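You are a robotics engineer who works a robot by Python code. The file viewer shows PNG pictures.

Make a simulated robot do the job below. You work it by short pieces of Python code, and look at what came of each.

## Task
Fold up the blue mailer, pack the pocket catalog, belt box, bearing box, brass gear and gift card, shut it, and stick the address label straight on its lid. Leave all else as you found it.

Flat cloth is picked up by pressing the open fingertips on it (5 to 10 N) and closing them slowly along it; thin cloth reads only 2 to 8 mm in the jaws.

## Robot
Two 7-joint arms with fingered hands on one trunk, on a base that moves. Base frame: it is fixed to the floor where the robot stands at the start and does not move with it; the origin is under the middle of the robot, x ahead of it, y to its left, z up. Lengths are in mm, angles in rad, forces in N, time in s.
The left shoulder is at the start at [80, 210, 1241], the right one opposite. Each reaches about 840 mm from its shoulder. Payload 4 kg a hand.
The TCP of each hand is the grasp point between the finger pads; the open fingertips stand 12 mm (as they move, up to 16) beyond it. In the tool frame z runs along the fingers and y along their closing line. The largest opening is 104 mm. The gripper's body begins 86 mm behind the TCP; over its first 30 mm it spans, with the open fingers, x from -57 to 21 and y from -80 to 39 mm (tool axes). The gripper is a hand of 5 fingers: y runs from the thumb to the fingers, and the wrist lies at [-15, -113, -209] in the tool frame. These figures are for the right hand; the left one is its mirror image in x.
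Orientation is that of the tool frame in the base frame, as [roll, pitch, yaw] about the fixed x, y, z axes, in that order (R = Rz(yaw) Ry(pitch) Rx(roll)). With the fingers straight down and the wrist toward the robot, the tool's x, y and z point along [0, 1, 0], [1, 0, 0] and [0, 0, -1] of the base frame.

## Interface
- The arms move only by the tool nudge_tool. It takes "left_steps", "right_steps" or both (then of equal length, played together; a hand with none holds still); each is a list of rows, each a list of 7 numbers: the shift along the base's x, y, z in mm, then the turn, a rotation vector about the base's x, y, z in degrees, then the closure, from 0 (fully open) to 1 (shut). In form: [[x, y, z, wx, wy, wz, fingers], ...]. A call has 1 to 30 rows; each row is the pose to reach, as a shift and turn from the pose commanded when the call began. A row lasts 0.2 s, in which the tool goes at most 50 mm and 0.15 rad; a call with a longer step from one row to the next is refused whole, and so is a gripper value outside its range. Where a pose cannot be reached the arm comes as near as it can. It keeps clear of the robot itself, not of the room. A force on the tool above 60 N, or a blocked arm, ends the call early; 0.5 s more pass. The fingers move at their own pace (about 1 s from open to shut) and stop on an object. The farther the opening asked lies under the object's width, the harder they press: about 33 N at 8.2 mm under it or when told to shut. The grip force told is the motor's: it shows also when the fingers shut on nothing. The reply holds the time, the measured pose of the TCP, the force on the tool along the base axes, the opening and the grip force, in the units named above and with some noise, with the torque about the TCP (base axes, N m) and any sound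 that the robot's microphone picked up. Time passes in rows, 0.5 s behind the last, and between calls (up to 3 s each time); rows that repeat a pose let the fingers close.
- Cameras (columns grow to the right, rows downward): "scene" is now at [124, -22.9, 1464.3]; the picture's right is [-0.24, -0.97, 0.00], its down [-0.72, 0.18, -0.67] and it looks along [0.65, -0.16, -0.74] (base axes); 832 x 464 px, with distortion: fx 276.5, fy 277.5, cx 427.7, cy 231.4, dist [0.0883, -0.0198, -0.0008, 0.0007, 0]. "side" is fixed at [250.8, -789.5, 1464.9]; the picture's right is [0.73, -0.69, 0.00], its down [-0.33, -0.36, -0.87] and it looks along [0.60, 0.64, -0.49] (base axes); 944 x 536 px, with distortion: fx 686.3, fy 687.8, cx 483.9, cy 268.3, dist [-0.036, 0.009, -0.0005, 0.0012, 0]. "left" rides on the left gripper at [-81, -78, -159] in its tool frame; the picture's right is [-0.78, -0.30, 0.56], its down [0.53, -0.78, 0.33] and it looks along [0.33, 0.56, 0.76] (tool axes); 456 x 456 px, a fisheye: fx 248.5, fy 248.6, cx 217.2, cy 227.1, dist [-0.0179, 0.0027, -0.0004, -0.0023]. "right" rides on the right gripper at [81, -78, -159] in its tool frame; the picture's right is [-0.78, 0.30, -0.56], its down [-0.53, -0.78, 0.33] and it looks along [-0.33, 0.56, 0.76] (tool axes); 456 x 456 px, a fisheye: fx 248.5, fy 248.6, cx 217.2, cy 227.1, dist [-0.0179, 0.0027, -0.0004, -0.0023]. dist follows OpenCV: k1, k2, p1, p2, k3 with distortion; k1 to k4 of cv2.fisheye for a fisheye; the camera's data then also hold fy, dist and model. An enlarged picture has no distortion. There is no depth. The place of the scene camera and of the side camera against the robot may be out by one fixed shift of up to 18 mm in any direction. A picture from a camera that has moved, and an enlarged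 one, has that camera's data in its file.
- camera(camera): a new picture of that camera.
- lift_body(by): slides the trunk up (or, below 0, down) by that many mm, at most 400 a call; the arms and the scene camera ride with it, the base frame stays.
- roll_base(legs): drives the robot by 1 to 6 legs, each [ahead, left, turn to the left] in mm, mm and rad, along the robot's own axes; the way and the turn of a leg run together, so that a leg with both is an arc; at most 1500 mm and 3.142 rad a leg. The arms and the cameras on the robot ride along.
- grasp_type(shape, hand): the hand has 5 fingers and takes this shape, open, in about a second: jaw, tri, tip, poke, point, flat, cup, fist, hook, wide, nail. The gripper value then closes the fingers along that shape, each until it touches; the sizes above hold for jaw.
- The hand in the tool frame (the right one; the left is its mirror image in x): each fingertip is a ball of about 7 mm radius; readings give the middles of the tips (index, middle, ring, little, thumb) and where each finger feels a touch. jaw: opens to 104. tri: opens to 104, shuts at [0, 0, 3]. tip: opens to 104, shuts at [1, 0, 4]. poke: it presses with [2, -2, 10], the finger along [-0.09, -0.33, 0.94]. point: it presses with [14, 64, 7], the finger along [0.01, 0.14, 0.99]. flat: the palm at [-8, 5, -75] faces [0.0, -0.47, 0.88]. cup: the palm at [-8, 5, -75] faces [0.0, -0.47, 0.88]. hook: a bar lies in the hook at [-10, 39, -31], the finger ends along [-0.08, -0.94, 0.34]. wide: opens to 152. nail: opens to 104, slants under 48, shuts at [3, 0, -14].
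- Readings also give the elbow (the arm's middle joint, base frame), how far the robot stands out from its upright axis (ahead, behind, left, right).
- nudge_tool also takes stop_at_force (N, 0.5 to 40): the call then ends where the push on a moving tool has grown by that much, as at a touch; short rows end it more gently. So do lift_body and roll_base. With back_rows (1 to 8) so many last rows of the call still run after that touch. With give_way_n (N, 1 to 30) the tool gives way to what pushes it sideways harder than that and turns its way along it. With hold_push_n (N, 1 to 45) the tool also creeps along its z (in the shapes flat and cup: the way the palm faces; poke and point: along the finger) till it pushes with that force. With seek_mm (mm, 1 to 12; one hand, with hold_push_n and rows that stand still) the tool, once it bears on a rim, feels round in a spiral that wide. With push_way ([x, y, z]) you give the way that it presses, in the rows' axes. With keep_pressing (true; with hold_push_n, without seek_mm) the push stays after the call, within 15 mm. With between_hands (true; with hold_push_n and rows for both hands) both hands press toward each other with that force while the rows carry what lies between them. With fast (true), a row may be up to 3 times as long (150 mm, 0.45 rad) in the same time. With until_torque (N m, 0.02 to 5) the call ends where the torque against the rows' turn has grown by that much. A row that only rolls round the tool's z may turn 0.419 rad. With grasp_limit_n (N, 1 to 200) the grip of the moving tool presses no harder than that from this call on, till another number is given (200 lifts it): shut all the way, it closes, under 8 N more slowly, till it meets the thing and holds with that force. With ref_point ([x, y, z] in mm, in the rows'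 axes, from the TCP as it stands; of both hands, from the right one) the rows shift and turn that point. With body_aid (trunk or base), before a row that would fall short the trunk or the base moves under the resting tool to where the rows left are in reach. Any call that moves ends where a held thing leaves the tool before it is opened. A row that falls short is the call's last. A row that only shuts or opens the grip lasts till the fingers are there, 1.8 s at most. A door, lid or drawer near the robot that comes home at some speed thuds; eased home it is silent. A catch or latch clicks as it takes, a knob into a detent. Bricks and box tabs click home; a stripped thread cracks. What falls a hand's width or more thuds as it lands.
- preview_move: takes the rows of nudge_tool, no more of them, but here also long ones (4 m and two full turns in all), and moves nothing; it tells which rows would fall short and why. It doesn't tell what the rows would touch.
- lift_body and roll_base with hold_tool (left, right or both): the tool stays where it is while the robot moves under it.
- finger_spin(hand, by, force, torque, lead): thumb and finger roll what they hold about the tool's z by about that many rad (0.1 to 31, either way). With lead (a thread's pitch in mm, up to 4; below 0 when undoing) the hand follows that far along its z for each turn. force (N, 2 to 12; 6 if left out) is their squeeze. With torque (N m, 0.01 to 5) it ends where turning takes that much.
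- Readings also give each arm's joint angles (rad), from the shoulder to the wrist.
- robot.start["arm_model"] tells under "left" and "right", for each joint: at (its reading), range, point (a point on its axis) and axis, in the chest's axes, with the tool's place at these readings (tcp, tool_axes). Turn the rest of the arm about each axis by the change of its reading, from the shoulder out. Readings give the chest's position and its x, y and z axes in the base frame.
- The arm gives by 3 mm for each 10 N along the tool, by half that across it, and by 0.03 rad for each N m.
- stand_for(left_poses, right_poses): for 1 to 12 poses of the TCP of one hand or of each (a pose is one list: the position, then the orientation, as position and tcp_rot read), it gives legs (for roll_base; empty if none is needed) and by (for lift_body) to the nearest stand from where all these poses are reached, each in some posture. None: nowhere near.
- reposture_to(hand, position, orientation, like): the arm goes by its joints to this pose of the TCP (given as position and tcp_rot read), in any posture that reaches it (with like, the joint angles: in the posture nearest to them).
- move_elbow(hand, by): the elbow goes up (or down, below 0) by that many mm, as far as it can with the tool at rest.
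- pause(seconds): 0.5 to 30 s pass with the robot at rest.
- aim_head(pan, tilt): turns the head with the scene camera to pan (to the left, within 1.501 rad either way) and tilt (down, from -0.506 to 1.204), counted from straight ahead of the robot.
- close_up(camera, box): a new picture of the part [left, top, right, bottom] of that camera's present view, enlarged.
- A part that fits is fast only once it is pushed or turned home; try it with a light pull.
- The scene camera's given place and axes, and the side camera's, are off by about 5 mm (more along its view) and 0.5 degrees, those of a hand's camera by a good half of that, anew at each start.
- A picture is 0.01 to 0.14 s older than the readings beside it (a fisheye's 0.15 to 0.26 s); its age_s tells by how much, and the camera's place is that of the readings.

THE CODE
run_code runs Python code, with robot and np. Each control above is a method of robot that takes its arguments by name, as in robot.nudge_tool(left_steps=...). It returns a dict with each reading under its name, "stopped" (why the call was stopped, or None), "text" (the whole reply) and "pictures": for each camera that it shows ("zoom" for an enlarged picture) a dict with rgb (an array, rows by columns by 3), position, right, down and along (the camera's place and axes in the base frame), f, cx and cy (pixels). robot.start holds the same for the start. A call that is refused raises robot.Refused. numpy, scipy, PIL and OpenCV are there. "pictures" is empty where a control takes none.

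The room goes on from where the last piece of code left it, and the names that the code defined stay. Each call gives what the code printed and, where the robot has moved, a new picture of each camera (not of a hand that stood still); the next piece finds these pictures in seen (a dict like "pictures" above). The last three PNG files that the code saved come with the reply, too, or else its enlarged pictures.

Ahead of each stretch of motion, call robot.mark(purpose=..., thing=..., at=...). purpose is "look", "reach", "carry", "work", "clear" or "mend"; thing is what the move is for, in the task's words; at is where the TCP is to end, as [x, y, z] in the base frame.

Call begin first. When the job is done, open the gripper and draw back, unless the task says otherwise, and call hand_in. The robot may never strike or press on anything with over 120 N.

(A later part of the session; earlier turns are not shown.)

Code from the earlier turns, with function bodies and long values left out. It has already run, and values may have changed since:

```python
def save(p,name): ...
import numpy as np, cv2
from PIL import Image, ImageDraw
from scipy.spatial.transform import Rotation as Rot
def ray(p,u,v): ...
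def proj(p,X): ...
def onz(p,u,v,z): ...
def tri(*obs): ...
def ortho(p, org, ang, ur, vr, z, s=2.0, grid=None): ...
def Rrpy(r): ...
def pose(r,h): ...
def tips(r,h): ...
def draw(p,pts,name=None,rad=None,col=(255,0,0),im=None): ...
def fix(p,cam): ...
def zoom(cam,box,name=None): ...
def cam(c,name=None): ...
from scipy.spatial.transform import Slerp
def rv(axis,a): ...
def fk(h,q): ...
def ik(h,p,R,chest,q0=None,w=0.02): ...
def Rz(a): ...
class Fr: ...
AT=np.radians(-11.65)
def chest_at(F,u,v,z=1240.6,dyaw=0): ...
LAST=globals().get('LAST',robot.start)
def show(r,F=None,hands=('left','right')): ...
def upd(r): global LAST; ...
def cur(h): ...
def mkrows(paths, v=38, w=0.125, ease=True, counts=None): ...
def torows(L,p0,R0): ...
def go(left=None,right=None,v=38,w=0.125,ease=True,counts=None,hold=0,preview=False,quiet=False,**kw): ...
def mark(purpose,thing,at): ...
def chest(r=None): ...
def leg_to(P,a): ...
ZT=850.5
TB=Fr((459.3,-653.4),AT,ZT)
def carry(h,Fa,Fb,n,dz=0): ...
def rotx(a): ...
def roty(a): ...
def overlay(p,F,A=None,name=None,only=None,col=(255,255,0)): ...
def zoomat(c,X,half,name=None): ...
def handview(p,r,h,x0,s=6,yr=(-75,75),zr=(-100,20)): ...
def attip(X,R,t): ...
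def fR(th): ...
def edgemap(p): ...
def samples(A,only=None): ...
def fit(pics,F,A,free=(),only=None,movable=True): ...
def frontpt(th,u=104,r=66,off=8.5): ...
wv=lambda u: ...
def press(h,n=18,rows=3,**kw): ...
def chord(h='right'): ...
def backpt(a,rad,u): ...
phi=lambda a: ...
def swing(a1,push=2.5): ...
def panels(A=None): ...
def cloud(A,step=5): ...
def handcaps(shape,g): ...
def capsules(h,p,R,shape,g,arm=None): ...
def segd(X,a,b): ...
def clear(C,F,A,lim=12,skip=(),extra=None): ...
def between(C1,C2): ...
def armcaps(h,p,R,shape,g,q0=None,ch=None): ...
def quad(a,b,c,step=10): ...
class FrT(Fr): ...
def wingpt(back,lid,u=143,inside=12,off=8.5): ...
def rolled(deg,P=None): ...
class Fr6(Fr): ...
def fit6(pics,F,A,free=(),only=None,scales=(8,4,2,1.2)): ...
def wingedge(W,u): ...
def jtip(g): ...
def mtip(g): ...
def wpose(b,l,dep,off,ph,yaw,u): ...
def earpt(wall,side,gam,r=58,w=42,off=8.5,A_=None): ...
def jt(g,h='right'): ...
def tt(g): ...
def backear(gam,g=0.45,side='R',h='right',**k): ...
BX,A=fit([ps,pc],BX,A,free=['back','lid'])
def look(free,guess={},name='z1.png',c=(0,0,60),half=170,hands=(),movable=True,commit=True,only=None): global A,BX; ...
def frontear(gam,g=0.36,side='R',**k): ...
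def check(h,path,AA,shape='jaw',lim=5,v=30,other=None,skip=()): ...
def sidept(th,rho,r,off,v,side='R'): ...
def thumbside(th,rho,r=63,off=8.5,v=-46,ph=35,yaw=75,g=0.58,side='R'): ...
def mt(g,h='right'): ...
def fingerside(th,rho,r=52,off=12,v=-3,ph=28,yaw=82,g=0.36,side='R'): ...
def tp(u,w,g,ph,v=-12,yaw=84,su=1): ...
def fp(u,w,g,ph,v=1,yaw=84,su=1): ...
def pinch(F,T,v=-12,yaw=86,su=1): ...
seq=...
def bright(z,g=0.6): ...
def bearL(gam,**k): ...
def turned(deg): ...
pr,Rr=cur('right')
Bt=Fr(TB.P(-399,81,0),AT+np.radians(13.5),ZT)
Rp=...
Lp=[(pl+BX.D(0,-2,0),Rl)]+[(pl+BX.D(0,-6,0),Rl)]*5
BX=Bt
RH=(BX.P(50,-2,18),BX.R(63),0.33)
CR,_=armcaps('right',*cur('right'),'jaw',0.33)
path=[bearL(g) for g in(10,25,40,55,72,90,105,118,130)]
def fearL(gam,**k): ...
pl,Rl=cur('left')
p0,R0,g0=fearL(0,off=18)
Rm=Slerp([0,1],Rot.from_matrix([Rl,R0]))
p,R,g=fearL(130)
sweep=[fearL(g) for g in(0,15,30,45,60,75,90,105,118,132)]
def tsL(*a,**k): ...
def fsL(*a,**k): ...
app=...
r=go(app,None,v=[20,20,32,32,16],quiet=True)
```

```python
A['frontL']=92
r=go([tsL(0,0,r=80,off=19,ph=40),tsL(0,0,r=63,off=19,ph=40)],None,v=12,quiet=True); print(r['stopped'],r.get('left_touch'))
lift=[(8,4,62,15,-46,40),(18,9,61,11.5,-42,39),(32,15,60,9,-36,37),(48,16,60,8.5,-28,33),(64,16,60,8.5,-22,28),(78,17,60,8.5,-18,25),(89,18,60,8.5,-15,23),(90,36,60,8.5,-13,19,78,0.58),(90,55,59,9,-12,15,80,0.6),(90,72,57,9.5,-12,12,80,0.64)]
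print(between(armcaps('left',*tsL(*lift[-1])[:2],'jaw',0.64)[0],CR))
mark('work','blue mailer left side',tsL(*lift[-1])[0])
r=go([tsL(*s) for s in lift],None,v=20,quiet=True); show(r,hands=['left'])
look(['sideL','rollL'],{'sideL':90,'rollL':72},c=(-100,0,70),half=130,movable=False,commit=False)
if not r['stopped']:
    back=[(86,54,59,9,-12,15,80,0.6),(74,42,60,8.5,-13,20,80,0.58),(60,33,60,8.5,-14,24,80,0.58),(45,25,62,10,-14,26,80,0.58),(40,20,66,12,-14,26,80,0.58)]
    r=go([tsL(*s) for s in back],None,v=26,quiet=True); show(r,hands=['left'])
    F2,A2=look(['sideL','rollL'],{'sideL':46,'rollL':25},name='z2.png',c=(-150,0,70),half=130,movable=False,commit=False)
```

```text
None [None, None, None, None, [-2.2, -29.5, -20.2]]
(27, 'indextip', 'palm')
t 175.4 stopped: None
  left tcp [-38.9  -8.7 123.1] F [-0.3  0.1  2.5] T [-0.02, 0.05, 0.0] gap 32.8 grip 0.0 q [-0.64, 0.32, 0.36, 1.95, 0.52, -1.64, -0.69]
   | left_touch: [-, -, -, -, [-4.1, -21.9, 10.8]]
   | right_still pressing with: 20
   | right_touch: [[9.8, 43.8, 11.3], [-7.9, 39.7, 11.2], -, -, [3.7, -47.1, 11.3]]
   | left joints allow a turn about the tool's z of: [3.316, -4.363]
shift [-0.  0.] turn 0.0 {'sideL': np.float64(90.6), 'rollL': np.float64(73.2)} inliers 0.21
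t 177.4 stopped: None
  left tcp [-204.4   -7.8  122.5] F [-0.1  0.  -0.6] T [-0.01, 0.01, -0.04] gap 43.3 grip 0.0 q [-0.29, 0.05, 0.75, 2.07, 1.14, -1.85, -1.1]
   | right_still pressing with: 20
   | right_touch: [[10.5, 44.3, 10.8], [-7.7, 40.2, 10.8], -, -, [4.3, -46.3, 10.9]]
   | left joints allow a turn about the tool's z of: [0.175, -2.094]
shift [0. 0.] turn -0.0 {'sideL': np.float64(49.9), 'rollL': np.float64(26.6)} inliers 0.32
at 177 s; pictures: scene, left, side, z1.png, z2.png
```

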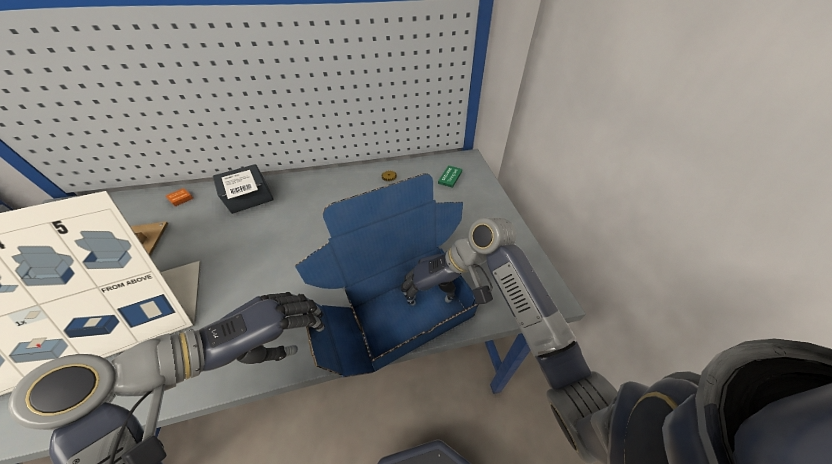

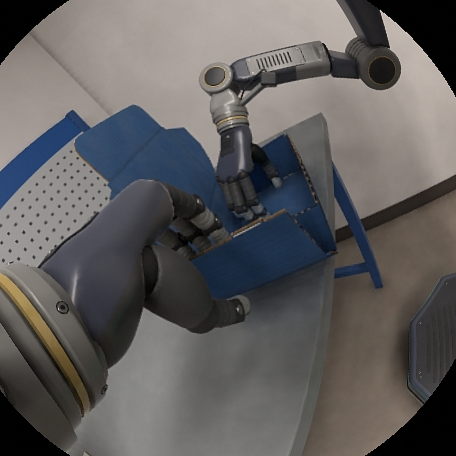

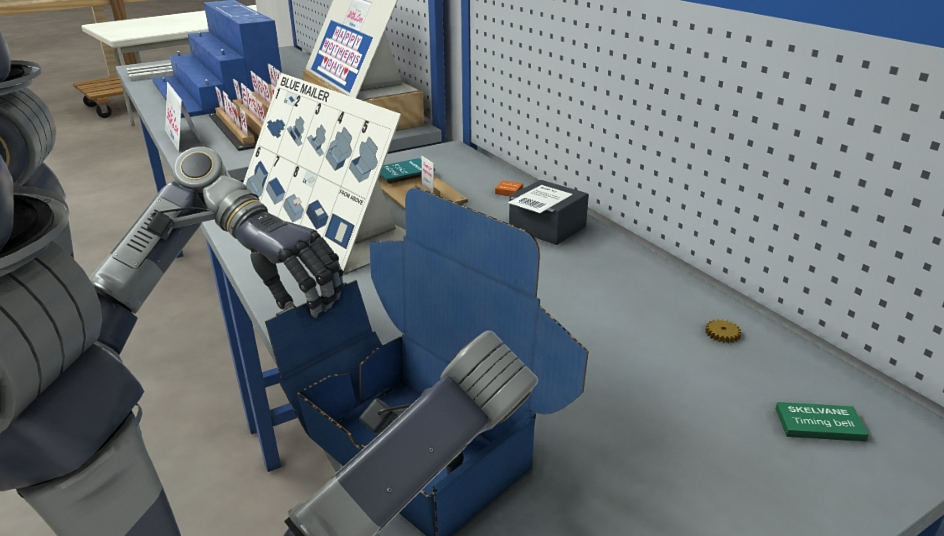

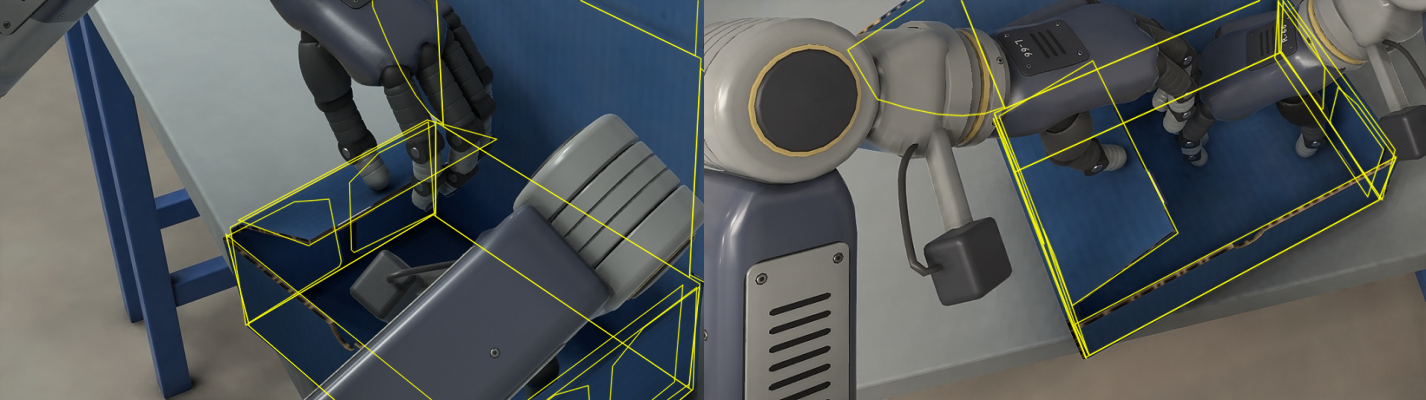

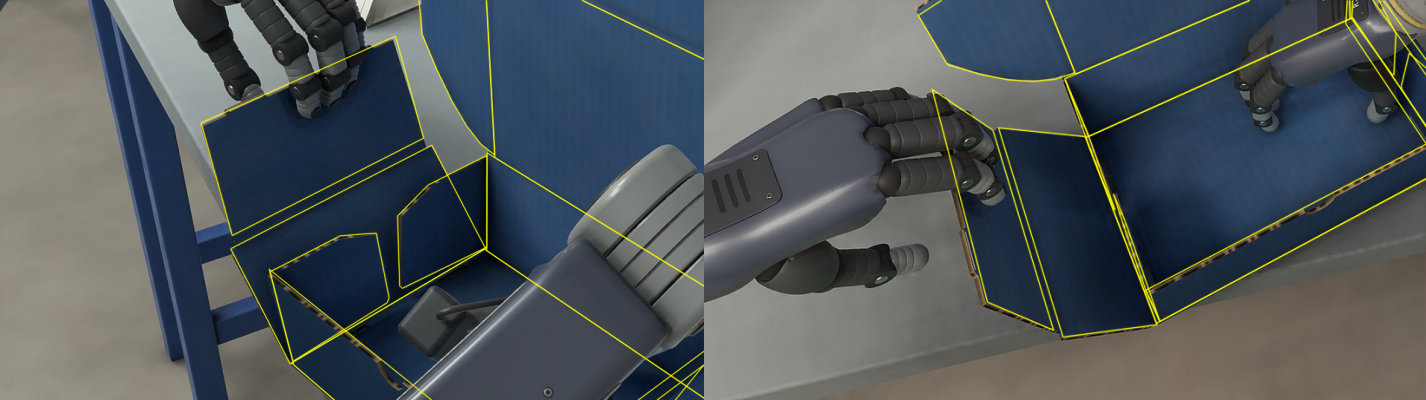

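```python
A.update({'sideL':50,'rollL':27})
pl,Rl=cur('left')
st0=fsL(50,27,r=54,off=32,v=0,ph=27,g=0.36)
app=[(pl+BX.D(0,0,32),Rl,0.55),fsL(50,27,r=100,off=26,v=0,ph=26,g=0.42),st0]
check('left',app,A,other=CR,lim=5)
push=[(50,27,54,20,0,27),(60,36,54,17,0,27),(72,43,54,15,0,27),(83,46,54,13.5,0,27),(90,52,54,12,0,27),(90,66,54,11,0,27)]
path=[fsL(*s,g=0.36) for s in push]+[fsL(90,82,54,10,0,26,g=0.40),fsL(90,98,54,9.5,0,23,g=0.41)]
mark('work','blue mailer left side',path[-1][0])
r=go(app+path,None,v=[28,28,26]+[17]*len(path),hold=1)
print(BX.inv(tips(r,'left')))
look(['sideL','rollL'],{'sideL':90,'rollL':98},c=(-90,0,70),half=120,movable=False,commit=False);
```

```text
[-204.   -8.  136.] {'middletip/innerL': 5, 'ringtip/innerL': 1} (185, 'indextip', 'index')
end q [1.34, 0.05, -0.73, 1.97, 1.26, -1.93, -1.25]
t 181.8 stopped: None
  left tcp [-93.6 -16.8  77.4] F [-0.3  0.   1.7] T [0.02, -0.09, 0.04] gap 63.2 grip 0.0 q [0.32, -0.02, -0.37, 1.99, 0.91, -1.42, -1.01]
  right tcp [49.1  1.3 13.1] F [-0.3  0.  19.1] T [-0.0, -0.06, -0.07] gap 65.9 grip 0.2 q [0.68, 0.4, -0.81, 1.62, 0.89, -1.6, -1.06]
   | left_touch: [-, [8.5, 37.4, 12.0], -, -, -]
   | right_still pressing with: 20
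   | right_touch: [[10.1, 43.7, 10.9], [-8.4, 40.9, 9.9], -, -, [3.8, -47.8, 11.3]]
   | left joints allow a turn about the tool's z of: [3.84, -1.571]
[[ -56.7  -18.    88.3]
 [ -59.3   -0.4   88.1]
 [ -62.8   14.9   91.4]
 [ -67.4   29.5  105.7]
 [-129.7  -22.1   58.7]]
shift [-0.  0.] turn 0.0 {'sideL': np.float64(92.3), 'rollL': np.float64(92.6)} inliers 0.24
at 182 s; pictures: scene, left, side, z1.png
```

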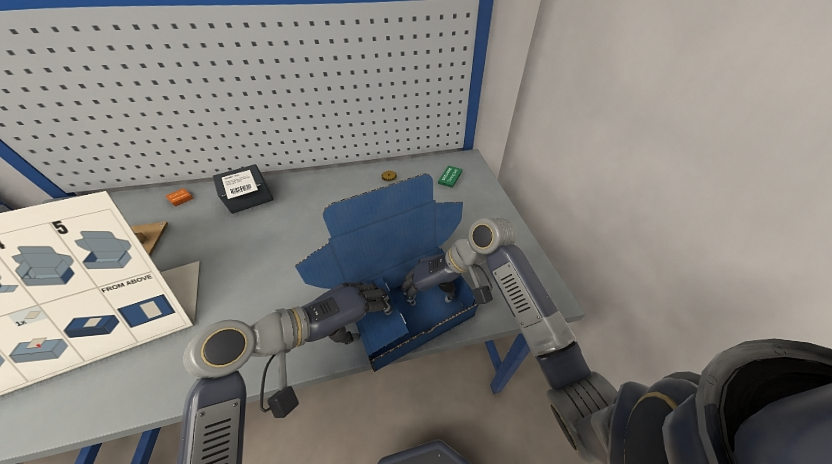

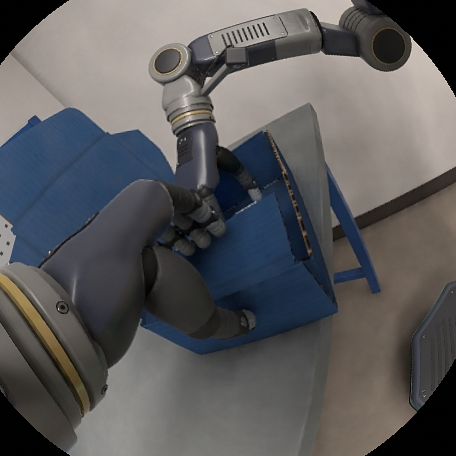

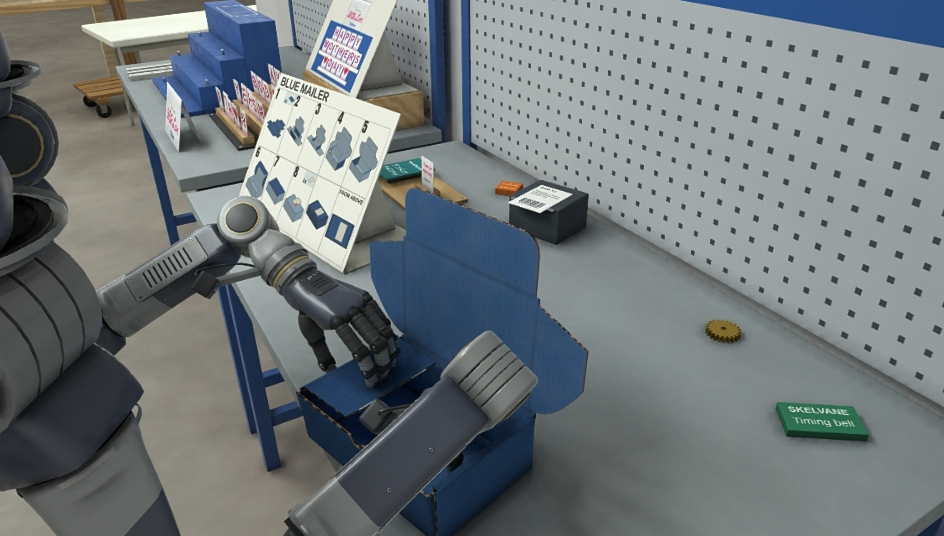

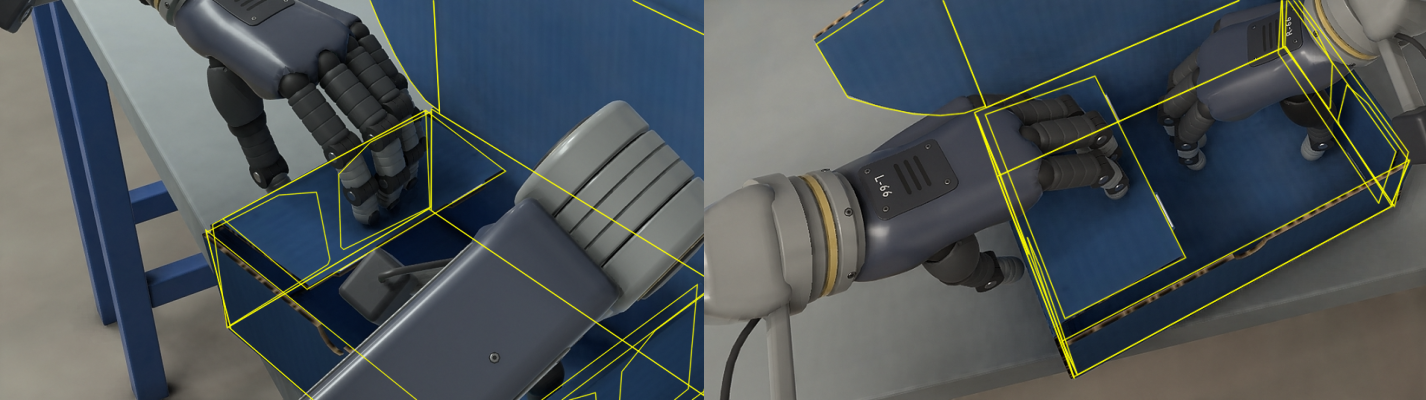

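```python
path=[pinch(*s,su=-1) for s in seq]
p,R,g=path[-1]; path.append((p+BX.D(-2,0,0),R,1.0))
mark('work','blue mailer left side',path[-1][0])
r=go(path,None,v=8,w=0.08,counts=[2,2,2,2,2,2,2],hold=3)
print(BX.inv(tips(r,'left')))
pr_=cam('right'); uv=proj(pr_,BX.P([[-113,-41,3],[-113,41,3]])); print(uv)
ims=[bright(zoom('right',[u-25,v-25,u+25,v+25])) for u,v in uv]
Image.fromarray(np.hstack(ims)).save('z1.png')
```

```text
t 186.2 stopped: None
  left tcp [-118.1  -13.9   34.8] F [ 4.9 -0.1  0.4] T [0.03, -0.07, -0.06] gap 19.9 grip 22.5 q [0.26, 0.14, -0.44, 1.88, 0.68, -1.63, -0.94]
  right tcp [49.1  1.2 13.1] F [-0.1  0.8 20.6] T [-0.02, -0.04, -0.05] gap 65.9 grip 0.6 q [0.68, 0.4, -0.81, 1.63, 0.89, -1.6, -1.06]
   | left_mean force: [0.66, -5.31, 0.38]
   | left_touch: [[-6.1, 13.4, 4.7], [10.8, 13.6, 4.6], [26.9, 13.9, -0.6], [42.0, 11.8, -10.7], [-0.9, -5.4, 0.5]]
   | right_mean force: [0.78, 1.02, 20.78]
   | right_still pressing with: 20
   | right_touch: [[10.1, 44.0, 10.9], [-8.0, 40.2, 11.0], -, -, [3.5, -47.6, 11.7]]
   | left joints allow a turn about the tool's z of: [3.142, -2.094]
[[ -99.3  -19.7   32.5]
 [ -98.9   -2.7   32.3]
 [ -99.4   14.1   36. ]
 [-101.5   27.7   48.1]
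 [-127.2  -15.1   33.1]]
[[162.8 112.8]
 [226.8 136.1]]
at 187 s; pictures: scene, left, side, z1.png
```

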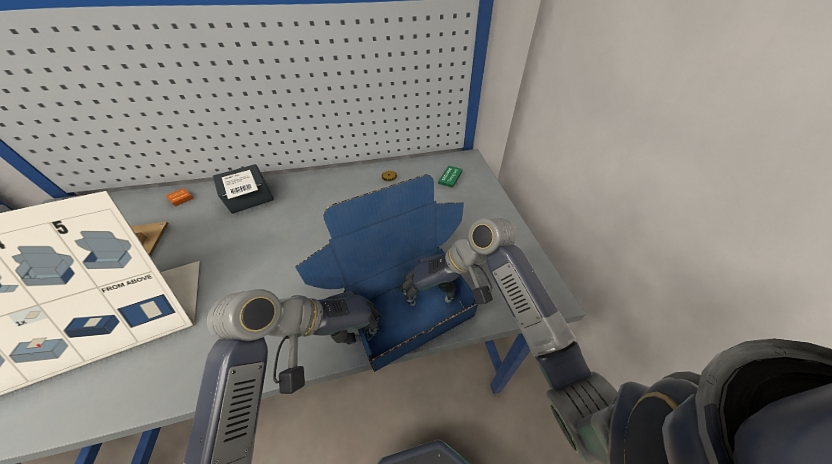

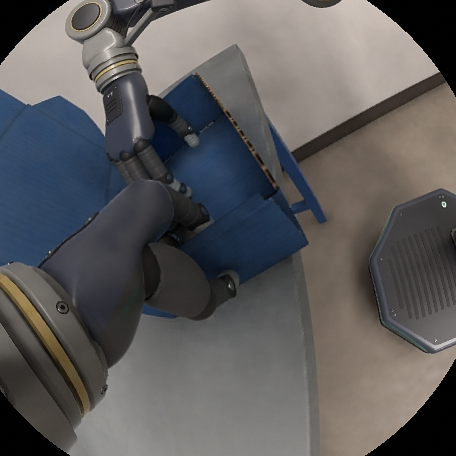

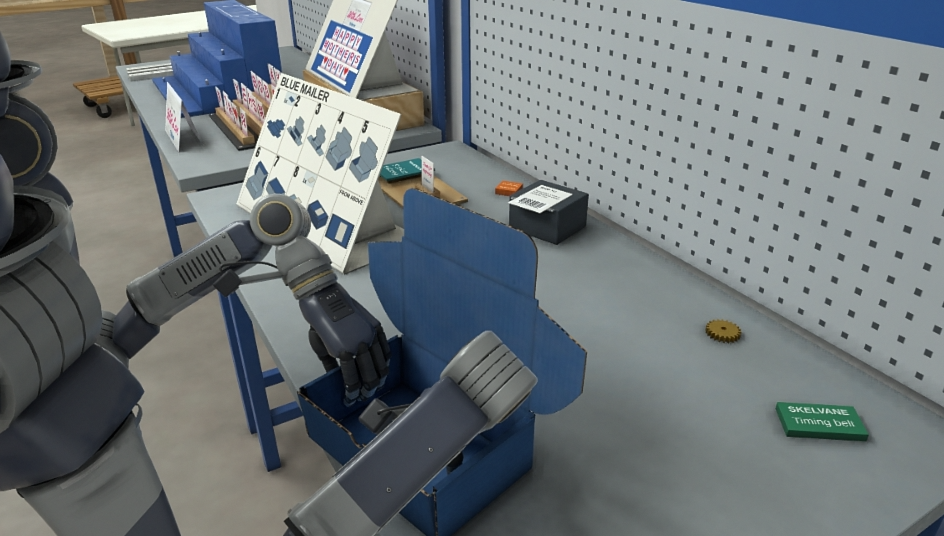

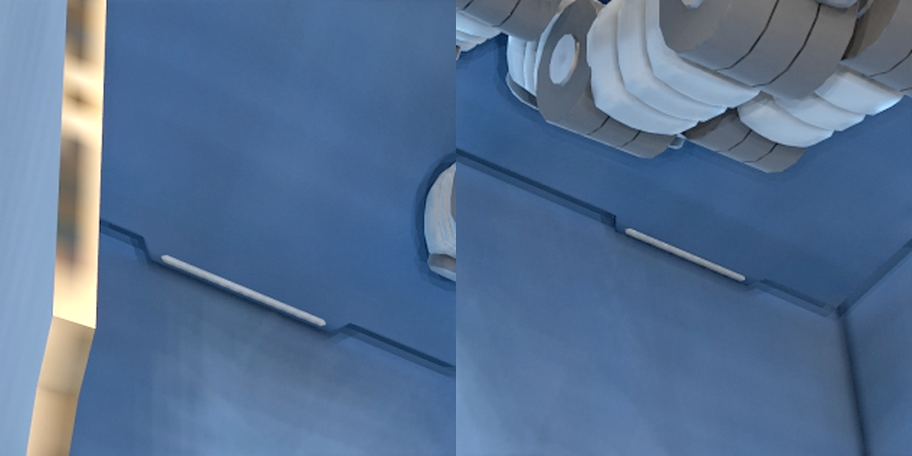

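```python
import inspect
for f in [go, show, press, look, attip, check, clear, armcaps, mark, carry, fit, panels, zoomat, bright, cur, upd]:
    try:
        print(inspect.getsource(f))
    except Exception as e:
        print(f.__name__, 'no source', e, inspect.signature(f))
print(A)
p=cam('right')
uv=proj(p,BX.P([[-113,-41,3],[-113,41,3]]))
print(uv)
save(p['rgb'],'r.png') if False else None
```

```text
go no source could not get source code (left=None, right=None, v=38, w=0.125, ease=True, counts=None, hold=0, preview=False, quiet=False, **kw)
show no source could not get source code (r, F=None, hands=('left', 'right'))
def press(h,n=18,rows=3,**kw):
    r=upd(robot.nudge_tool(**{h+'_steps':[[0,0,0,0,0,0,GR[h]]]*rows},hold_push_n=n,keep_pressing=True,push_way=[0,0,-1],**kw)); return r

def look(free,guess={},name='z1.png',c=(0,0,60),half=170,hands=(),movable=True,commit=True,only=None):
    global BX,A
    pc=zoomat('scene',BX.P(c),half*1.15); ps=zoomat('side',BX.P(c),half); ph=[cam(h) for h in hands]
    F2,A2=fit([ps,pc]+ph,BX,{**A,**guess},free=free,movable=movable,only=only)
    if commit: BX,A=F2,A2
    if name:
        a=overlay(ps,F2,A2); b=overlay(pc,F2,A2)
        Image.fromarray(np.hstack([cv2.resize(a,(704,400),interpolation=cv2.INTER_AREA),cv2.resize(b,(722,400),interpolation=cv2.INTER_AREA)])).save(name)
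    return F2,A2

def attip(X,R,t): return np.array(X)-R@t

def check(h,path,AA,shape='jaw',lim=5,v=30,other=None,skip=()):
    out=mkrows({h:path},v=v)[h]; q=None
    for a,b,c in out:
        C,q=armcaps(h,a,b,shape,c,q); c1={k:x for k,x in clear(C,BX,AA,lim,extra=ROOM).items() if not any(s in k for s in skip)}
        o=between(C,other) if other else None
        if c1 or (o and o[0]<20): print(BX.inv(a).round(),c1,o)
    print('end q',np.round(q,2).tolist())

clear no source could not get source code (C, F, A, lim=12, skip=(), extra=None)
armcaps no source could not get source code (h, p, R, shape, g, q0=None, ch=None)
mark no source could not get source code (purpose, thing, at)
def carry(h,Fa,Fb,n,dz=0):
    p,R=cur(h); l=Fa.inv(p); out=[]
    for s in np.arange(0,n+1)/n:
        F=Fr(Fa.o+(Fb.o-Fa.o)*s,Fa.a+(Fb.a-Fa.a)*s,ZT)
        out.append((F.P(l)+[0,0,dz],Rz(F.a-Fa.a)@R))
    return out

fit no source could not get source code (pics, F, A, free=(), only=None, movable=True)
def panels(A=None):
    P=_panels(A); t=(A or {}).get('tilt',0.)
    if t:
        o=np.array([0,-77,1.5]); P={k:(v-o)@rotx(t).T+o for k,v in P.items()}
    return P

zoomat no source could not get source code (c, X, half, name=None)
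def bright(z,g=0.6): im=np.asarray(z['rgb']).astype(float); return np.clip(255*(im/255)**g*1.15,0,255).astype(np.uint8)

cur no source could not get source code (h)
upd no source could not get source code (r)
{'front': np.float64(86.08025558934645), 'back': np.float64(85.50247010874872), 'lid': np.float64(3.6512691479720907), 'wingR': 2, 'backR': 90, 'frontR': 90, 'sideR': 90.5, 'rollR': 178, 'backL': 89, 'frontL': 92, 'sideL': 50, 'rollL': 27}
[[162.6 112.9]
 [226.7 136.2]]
at 187 s; pictures: none, as the robot has not moved
```

```python
z=zoom('right',[140,70,250,180])
Image.fromarray(bright(z)).save('z1.png')
Image.fromarray(bright(cam('left'))).save('z2.png')
s=cam('scene'); Image.fromarray(s['rgb']).save('z3.png')
show(LAST) if isinstance(LAST,dict) and 'text' in LAST else print(LAST)
```

```text
t 186.2 stopped: None
  left tcp [-118.1  -13.9   34.8] F [ 4.9 -0.1  0.4] T [0.03, -0.07, -0.06] gap 19.9 grip 22.5 q [0.26, 0.14, -0.44, 1.88, 0.68, -1.63, -0.94]
  right tcp [49.1  1.2 13.1] F [-0.1  0.8 20.6] T [-0.02, -0.04, -0.05] gap 65.9 grip 0.6 q [0.68, 0.4, -0.81, 1.63, 0.89, -1.6, -1.06]
   | left_mean force: [0.66, -5.31, 0.38]
   | left_touch: [[-6.1, 13.4, 4.7], [10.8, 13.6, 4.6], [26.9, 13.9, -0.6], [42.0, 11.8, -10.7], [-0.9, -5.4, 0.5]]
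   | right_mean force: [0.78, 1.02, 20.78]
   | right_still pressing with: 20
   | right_touch: [[10.1, 44.0, 10.9], [-8.0, 40.2, 11.0], -, -, [3.5, -47.6, 11.7]]
   | left joints allow a turn about the tool's z of: [3.142, -2.094]
at 187 s; pictures: z1.png, z2.png, z3.png
```

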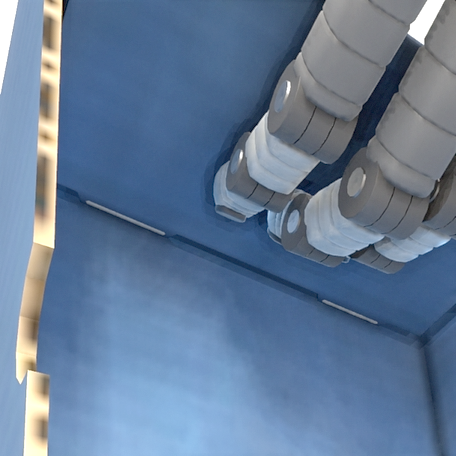

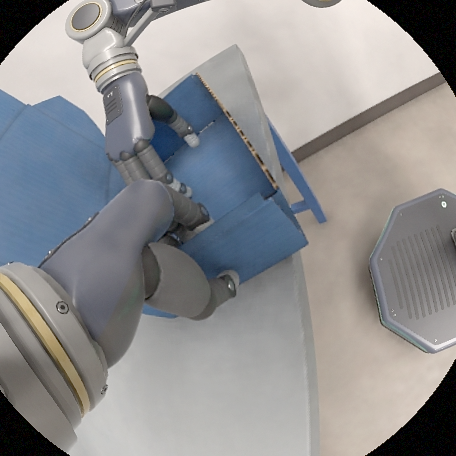

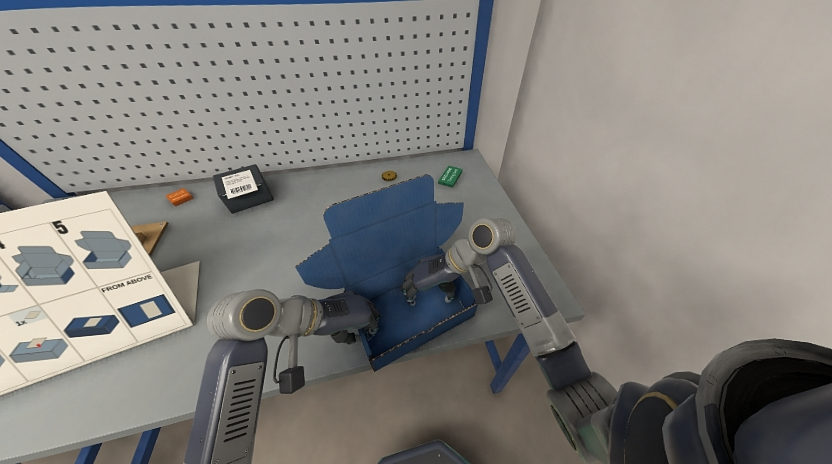

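```python
p,R=cur('left')
mark('work','blue mailer left side tabs',p+BX.D([-4,0,0]))
d=BX.D([-1,0,0])
rows=[[*(d*s),0,0,0,1.0] for s in (1.5,3,4,4,4)]
r=upd(robot.nudge_tool(left_steps=rows)); show(r)
z=zoom('right',[140,70,250,180]); Image.fromarray(bright(z)).save('z1.png')
```

```text
t 187.9 stopped: None
  left tcp [-122.2  -15.4   33.8] F [ 0.9 -2.   0.8] T [-0.04, -0.09, -0.09] gap 9.0 grip 33.3 q [0.26, 0.14, -0.43, 1.88, 0.68, -1.64, -0.95]
  right tcp [49.   1.2 13.1] F [-0.3  1.9 19.9] T [-0.03, -0.08, -0.05] gap 65.9 grip 1.2 q [0.68, 0.4, -0.81, 1.63, 0.89, -1.6, -1.06]
   | left_mean force: [-0.52, -1.62, 0.89]
   | left_touch: [[-6.8, 9.6, 4.7], [10.7, 9.1, 2.7], [27.7, 9.6, -1.1], [41.9, 9.9, -13.5], [0.0, -1.4, 1.1]]
   | right_mean force: [1.15, 0.08, 20.62]
   | right_still pressing with: 20
   | right_touch: [[9.9, 44.1, 11.3], [-8.5, 40.4, 11.7], -, -, [3.6, -47.2, 10.5]]
   | left joints allow a turn about the tool's z of: [3.142, -2.094]
at 188 s; pictures: scene, left, side, z1.png
```

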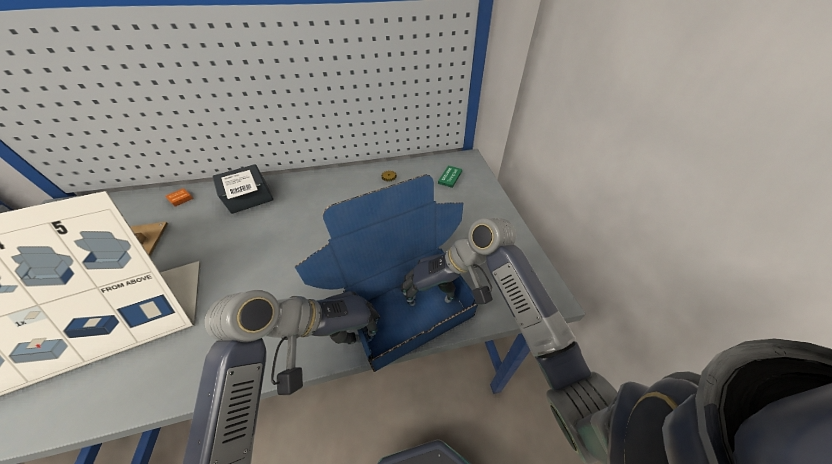

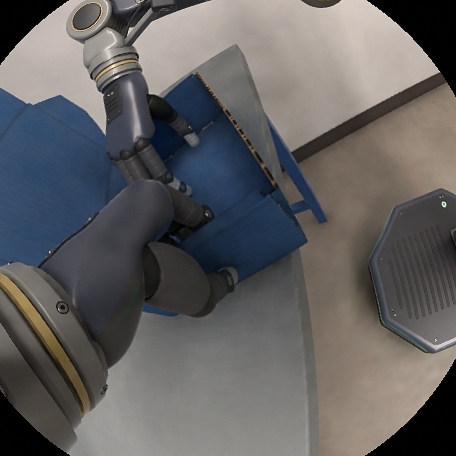

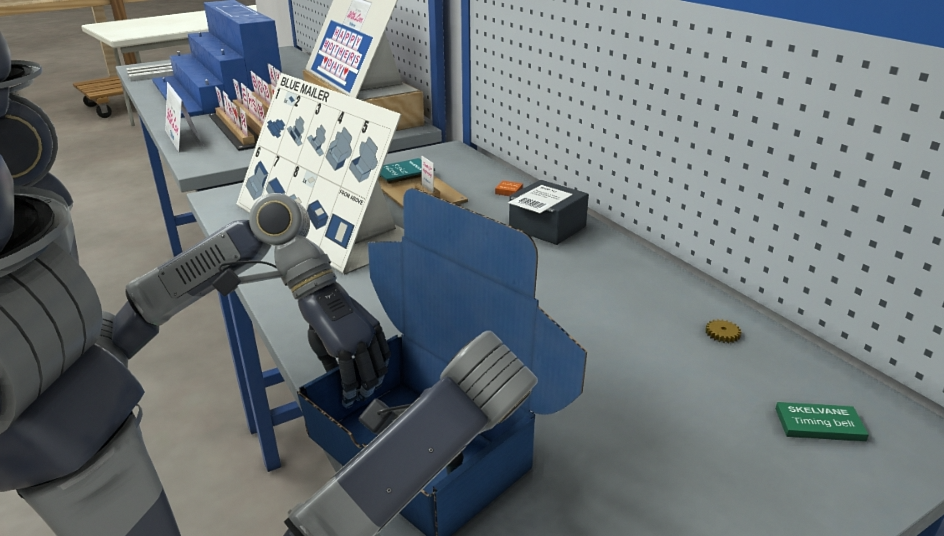

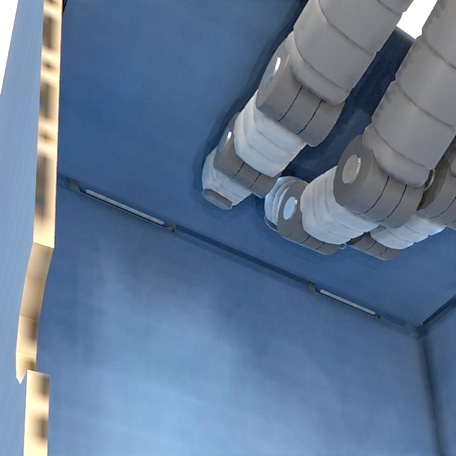

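```python
A.update(sideL=90,rollL=178)
print(r['text'])
print([k for k in r.keys()])
items={'gear':(1129,-412,856),'belt':(1050,-605,858),'bearing':(1300,235,860),'gift':(1150,330,900),'catalog':(1150,480,885),'label':(1200,30,926)}
for k,x in items.items():
    print(k,TB.inv(np.array(x,float)).round())
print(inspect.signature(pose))
from scipy.spatial.transform import Rotation as Rot
def rpy(R): return Rot.from_matrix(R).as_euler('xyz').tolist()
for k,x in items.items():
    for h in ['left','right']:
        for pit in (0,20):
            try:
                q=robot.stand_for(**{h+'_poses':[list(x)+rpy(TB.R(0,pit,0))]})
                print(k,h,pit,q['text'][:260])
            except Exception as e: print(k,h,pit,'ERR',e)
Image.fromarray(np.zeros((8,8,3),np.uint8)).save('z1.png')
```

```text
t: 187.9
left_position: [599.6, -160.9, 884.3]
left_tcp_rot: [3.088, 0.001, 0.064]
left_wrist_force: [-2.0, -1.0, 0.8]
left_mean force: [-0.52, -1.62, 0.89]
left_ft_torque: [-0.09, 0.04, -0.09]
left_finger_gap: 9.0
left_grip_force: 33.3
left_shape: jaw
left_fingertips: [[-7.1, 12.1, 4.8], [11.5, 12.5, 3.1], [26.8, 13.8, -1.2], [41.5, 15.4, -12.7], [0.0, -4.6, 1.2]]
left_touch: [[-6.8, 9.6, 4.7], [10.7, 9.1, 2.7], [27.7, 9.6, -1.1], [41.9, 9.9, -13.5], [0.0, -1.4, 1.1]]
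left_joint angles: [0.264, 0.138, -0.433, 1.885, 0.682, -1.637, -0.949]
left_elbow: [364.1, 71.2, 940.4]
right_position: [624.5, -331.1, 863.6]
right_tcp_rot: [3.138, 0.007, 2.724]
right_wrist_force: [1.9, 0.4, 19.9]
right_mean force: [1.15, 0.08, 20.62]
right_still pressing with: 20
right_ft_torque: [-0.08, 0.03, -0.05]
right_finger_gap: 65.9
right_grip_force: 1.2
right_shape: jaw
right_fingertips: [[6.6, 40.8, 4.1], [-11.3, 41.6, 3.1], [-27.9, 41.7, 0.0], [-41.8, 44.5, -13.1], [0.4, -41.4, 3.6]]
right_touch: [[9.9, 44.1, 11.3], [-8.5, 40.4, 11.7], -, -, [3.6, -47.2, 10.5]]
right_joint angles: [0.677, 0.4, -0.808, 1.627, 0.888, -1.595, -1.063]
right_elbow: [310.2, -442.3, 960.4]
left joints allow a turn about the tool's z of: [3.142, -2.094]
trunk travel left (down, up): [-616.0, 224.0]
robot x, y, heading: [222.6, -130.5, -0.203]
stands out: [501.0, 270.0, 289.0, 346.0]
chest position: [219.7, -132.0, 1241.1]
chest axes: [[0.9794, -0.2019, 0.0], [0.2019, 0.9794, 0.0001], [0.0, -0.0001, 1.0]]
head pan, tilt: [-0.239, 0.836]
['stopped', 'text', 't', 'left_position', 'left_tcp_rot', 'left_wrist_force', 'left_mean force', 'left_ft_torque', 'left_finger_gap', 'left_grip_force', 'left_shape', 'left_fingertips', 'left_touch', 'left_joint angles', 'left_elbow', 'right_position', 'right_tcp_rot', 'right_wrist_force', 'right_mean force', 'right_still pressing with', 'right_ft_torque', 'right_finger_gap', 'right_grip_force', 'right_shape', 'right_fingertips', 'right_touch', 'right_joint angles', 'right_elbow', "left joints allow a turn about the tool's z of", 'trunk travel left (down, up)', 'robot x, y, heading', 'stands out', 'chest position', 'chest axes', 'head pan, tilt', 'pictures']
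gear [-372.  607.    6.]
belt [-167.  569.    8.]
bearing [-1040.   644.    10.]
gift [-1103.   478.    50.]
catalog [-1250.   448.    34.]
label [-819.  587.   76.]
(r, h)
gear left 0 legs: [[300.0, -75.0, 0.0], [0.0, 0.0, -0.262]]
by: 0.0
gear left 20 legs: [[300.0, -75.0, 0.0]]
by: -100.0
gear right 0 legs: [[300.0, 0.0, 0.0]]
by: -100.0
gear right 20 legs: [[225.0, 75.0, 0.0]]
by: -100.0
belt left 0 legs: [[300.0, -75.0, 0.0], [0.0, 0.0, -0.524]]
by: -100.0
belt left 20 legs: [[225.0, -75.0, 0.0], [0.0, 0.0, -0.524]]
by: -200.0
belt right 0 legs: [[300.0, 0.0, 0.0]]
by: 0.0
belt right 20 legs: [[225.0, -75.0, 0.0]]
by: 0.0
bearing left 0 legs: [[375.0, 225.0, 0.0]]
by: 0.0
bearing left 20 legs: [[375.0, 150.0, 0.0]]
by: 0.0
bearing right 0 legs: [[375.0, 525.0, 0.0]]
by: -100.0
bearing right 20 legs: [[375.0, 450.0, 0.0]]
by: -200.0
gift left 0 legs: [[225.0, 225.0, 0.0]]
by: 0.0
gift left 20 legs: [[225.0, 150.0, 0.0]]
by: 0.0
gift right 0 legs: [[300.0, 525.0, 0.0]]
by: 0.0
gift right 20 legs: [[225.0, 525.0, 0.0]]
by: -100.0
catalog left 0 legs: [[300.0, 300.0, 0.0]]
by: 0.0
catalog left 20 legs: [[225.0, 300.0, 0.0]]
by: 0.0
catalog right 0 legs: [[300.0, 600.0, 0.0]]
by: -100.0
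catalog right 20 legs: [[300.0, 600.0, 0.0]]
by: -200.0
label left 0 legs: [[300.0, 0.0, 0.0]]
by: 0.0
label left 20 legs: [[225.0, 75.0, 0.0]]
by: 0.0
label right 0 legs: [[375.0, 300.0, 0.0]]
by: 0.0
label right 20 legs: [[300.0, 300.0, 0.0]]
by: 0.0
at 188 s; pictures: scene, side, z1.png
```

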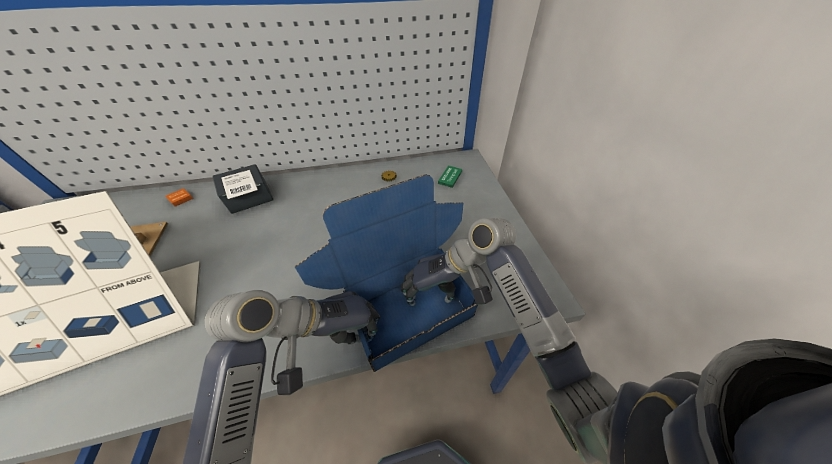

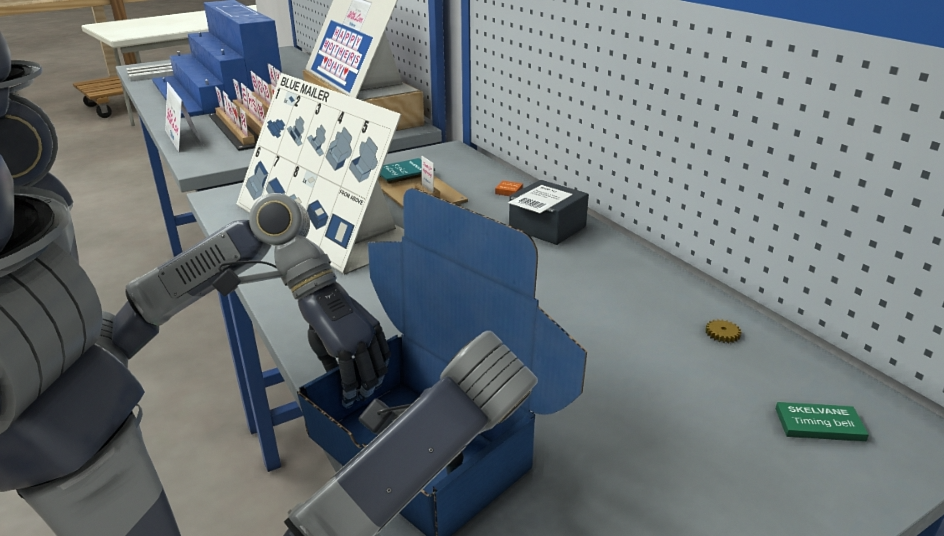

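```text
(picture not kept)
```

```python
ps=cam('side')
RB=Fr(np.array([222.6,-130.5]),-0.203,0) if False else None
o=np.array([222.6,-130.5,0]); f=np.array([np.cos(-0.203),np.sin(-0.203),0]); l=np.array([-f[1],f[0],0])
im=cv2.resize(np.ascontiguousarray(ps['rgb']),None,fx=2,fy=2,interpolation=cv2.INTER_CUBIC)
for a in (0,50,100,150,200):
    pts=np.array([o+f*a+[0,0,z] for z in range(500,1400,50)])
    uv=proj(ps,pts)*2
    for i,(x,y) in enumerate(uv):
        if 0<=x<1888 and 0<=y<1072:
            cv2.circle(im,(int(x),int(y)),3,(255,0,0) if (500+50*i)!=850 else (0,255,0),-1)
            if i%2==1: cv2.putText(im,f'{a},{500+50*i}',(int(x)+4,int(y)),0,0.4,(255,255,0),1)
Image.fromarray(im[:,:900]).save('z1.png')
Image.fromarray(bright(cam('right'))).resize((912,912)).save('z2.png')
```

```text
at 188 s; pictures: z1.png, z2.png
```

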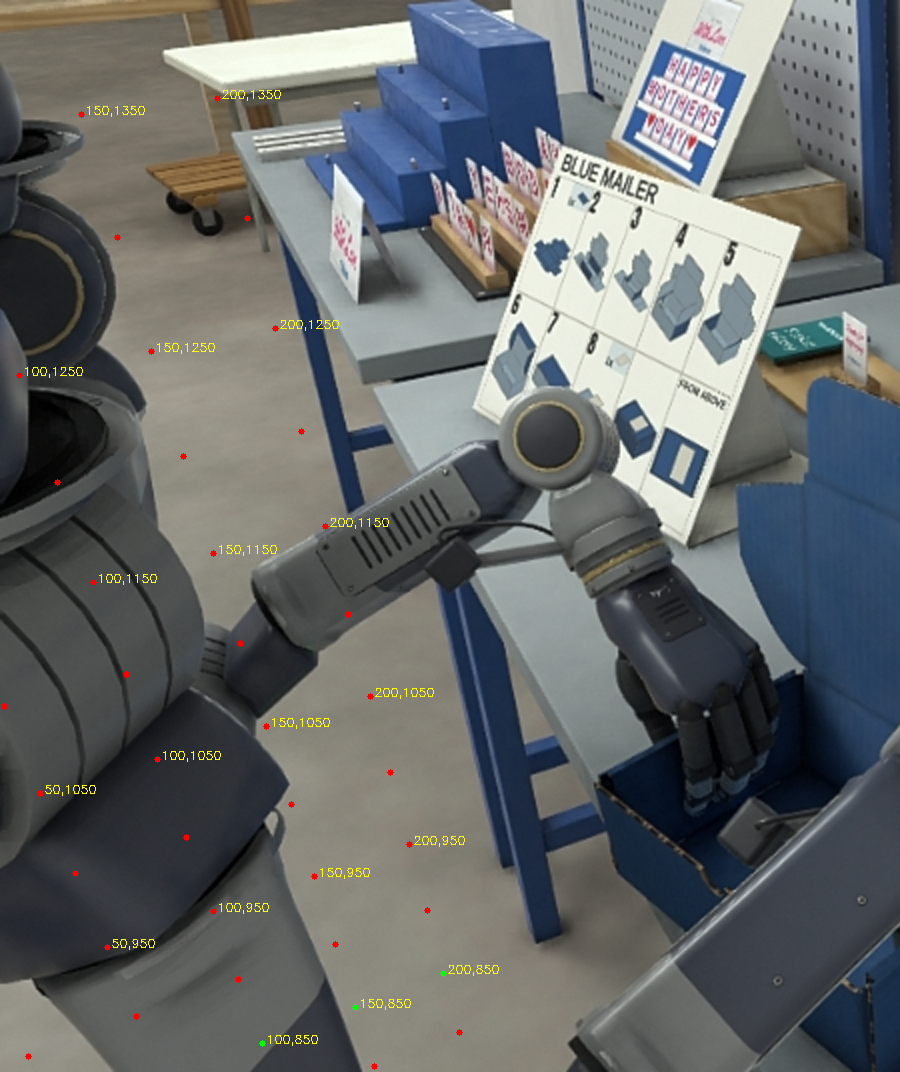

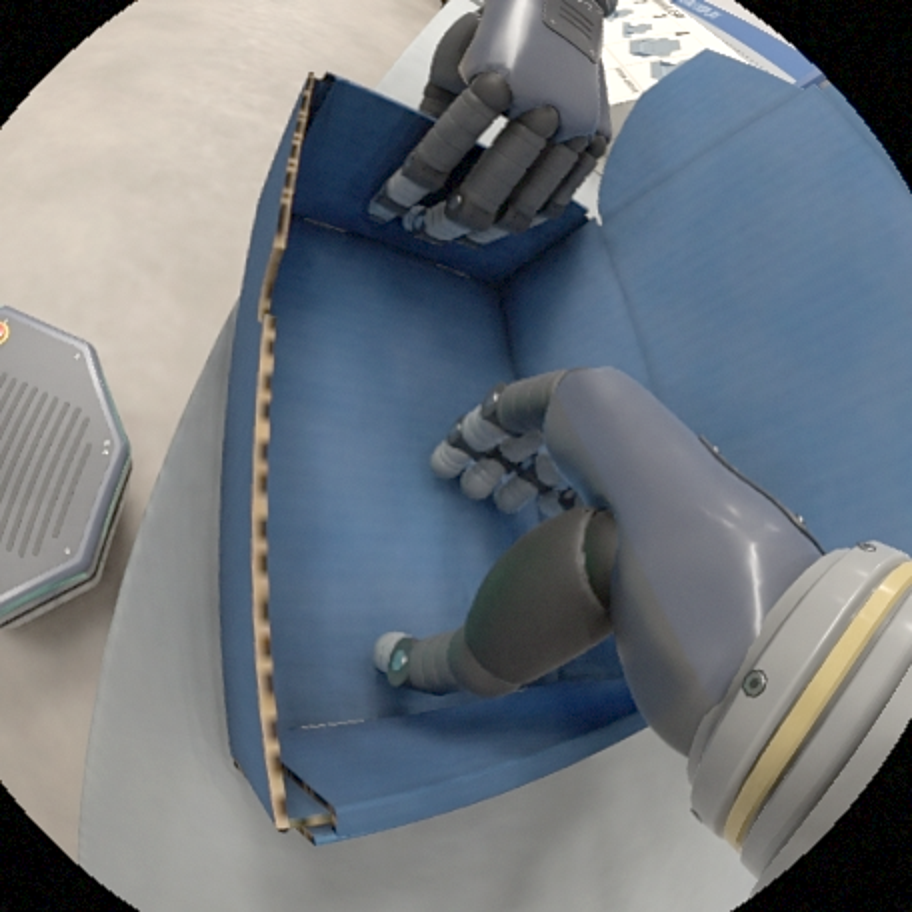

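```python
z=zoom('side',[360,135,480,225]); Image.fromarray(z['rgb']).save('z1.png'); Zs1=z
z=zoom('side',[480,165,600,255]); Image.fromarray(z['rgb']).save('z2.png'); Zs2=z
z=zoom('scene',[110,150,290,290]); Image.fromarray(z['rgb']).save('z3.png'); Zc1=z
print(Zs1['rgb'].shape,Zc1['rgb'].shape)
```

```text
(536, 944, 3) (461, 832, 3)
at 188 s; pictures: z1.png, z2.png, z3.png
```

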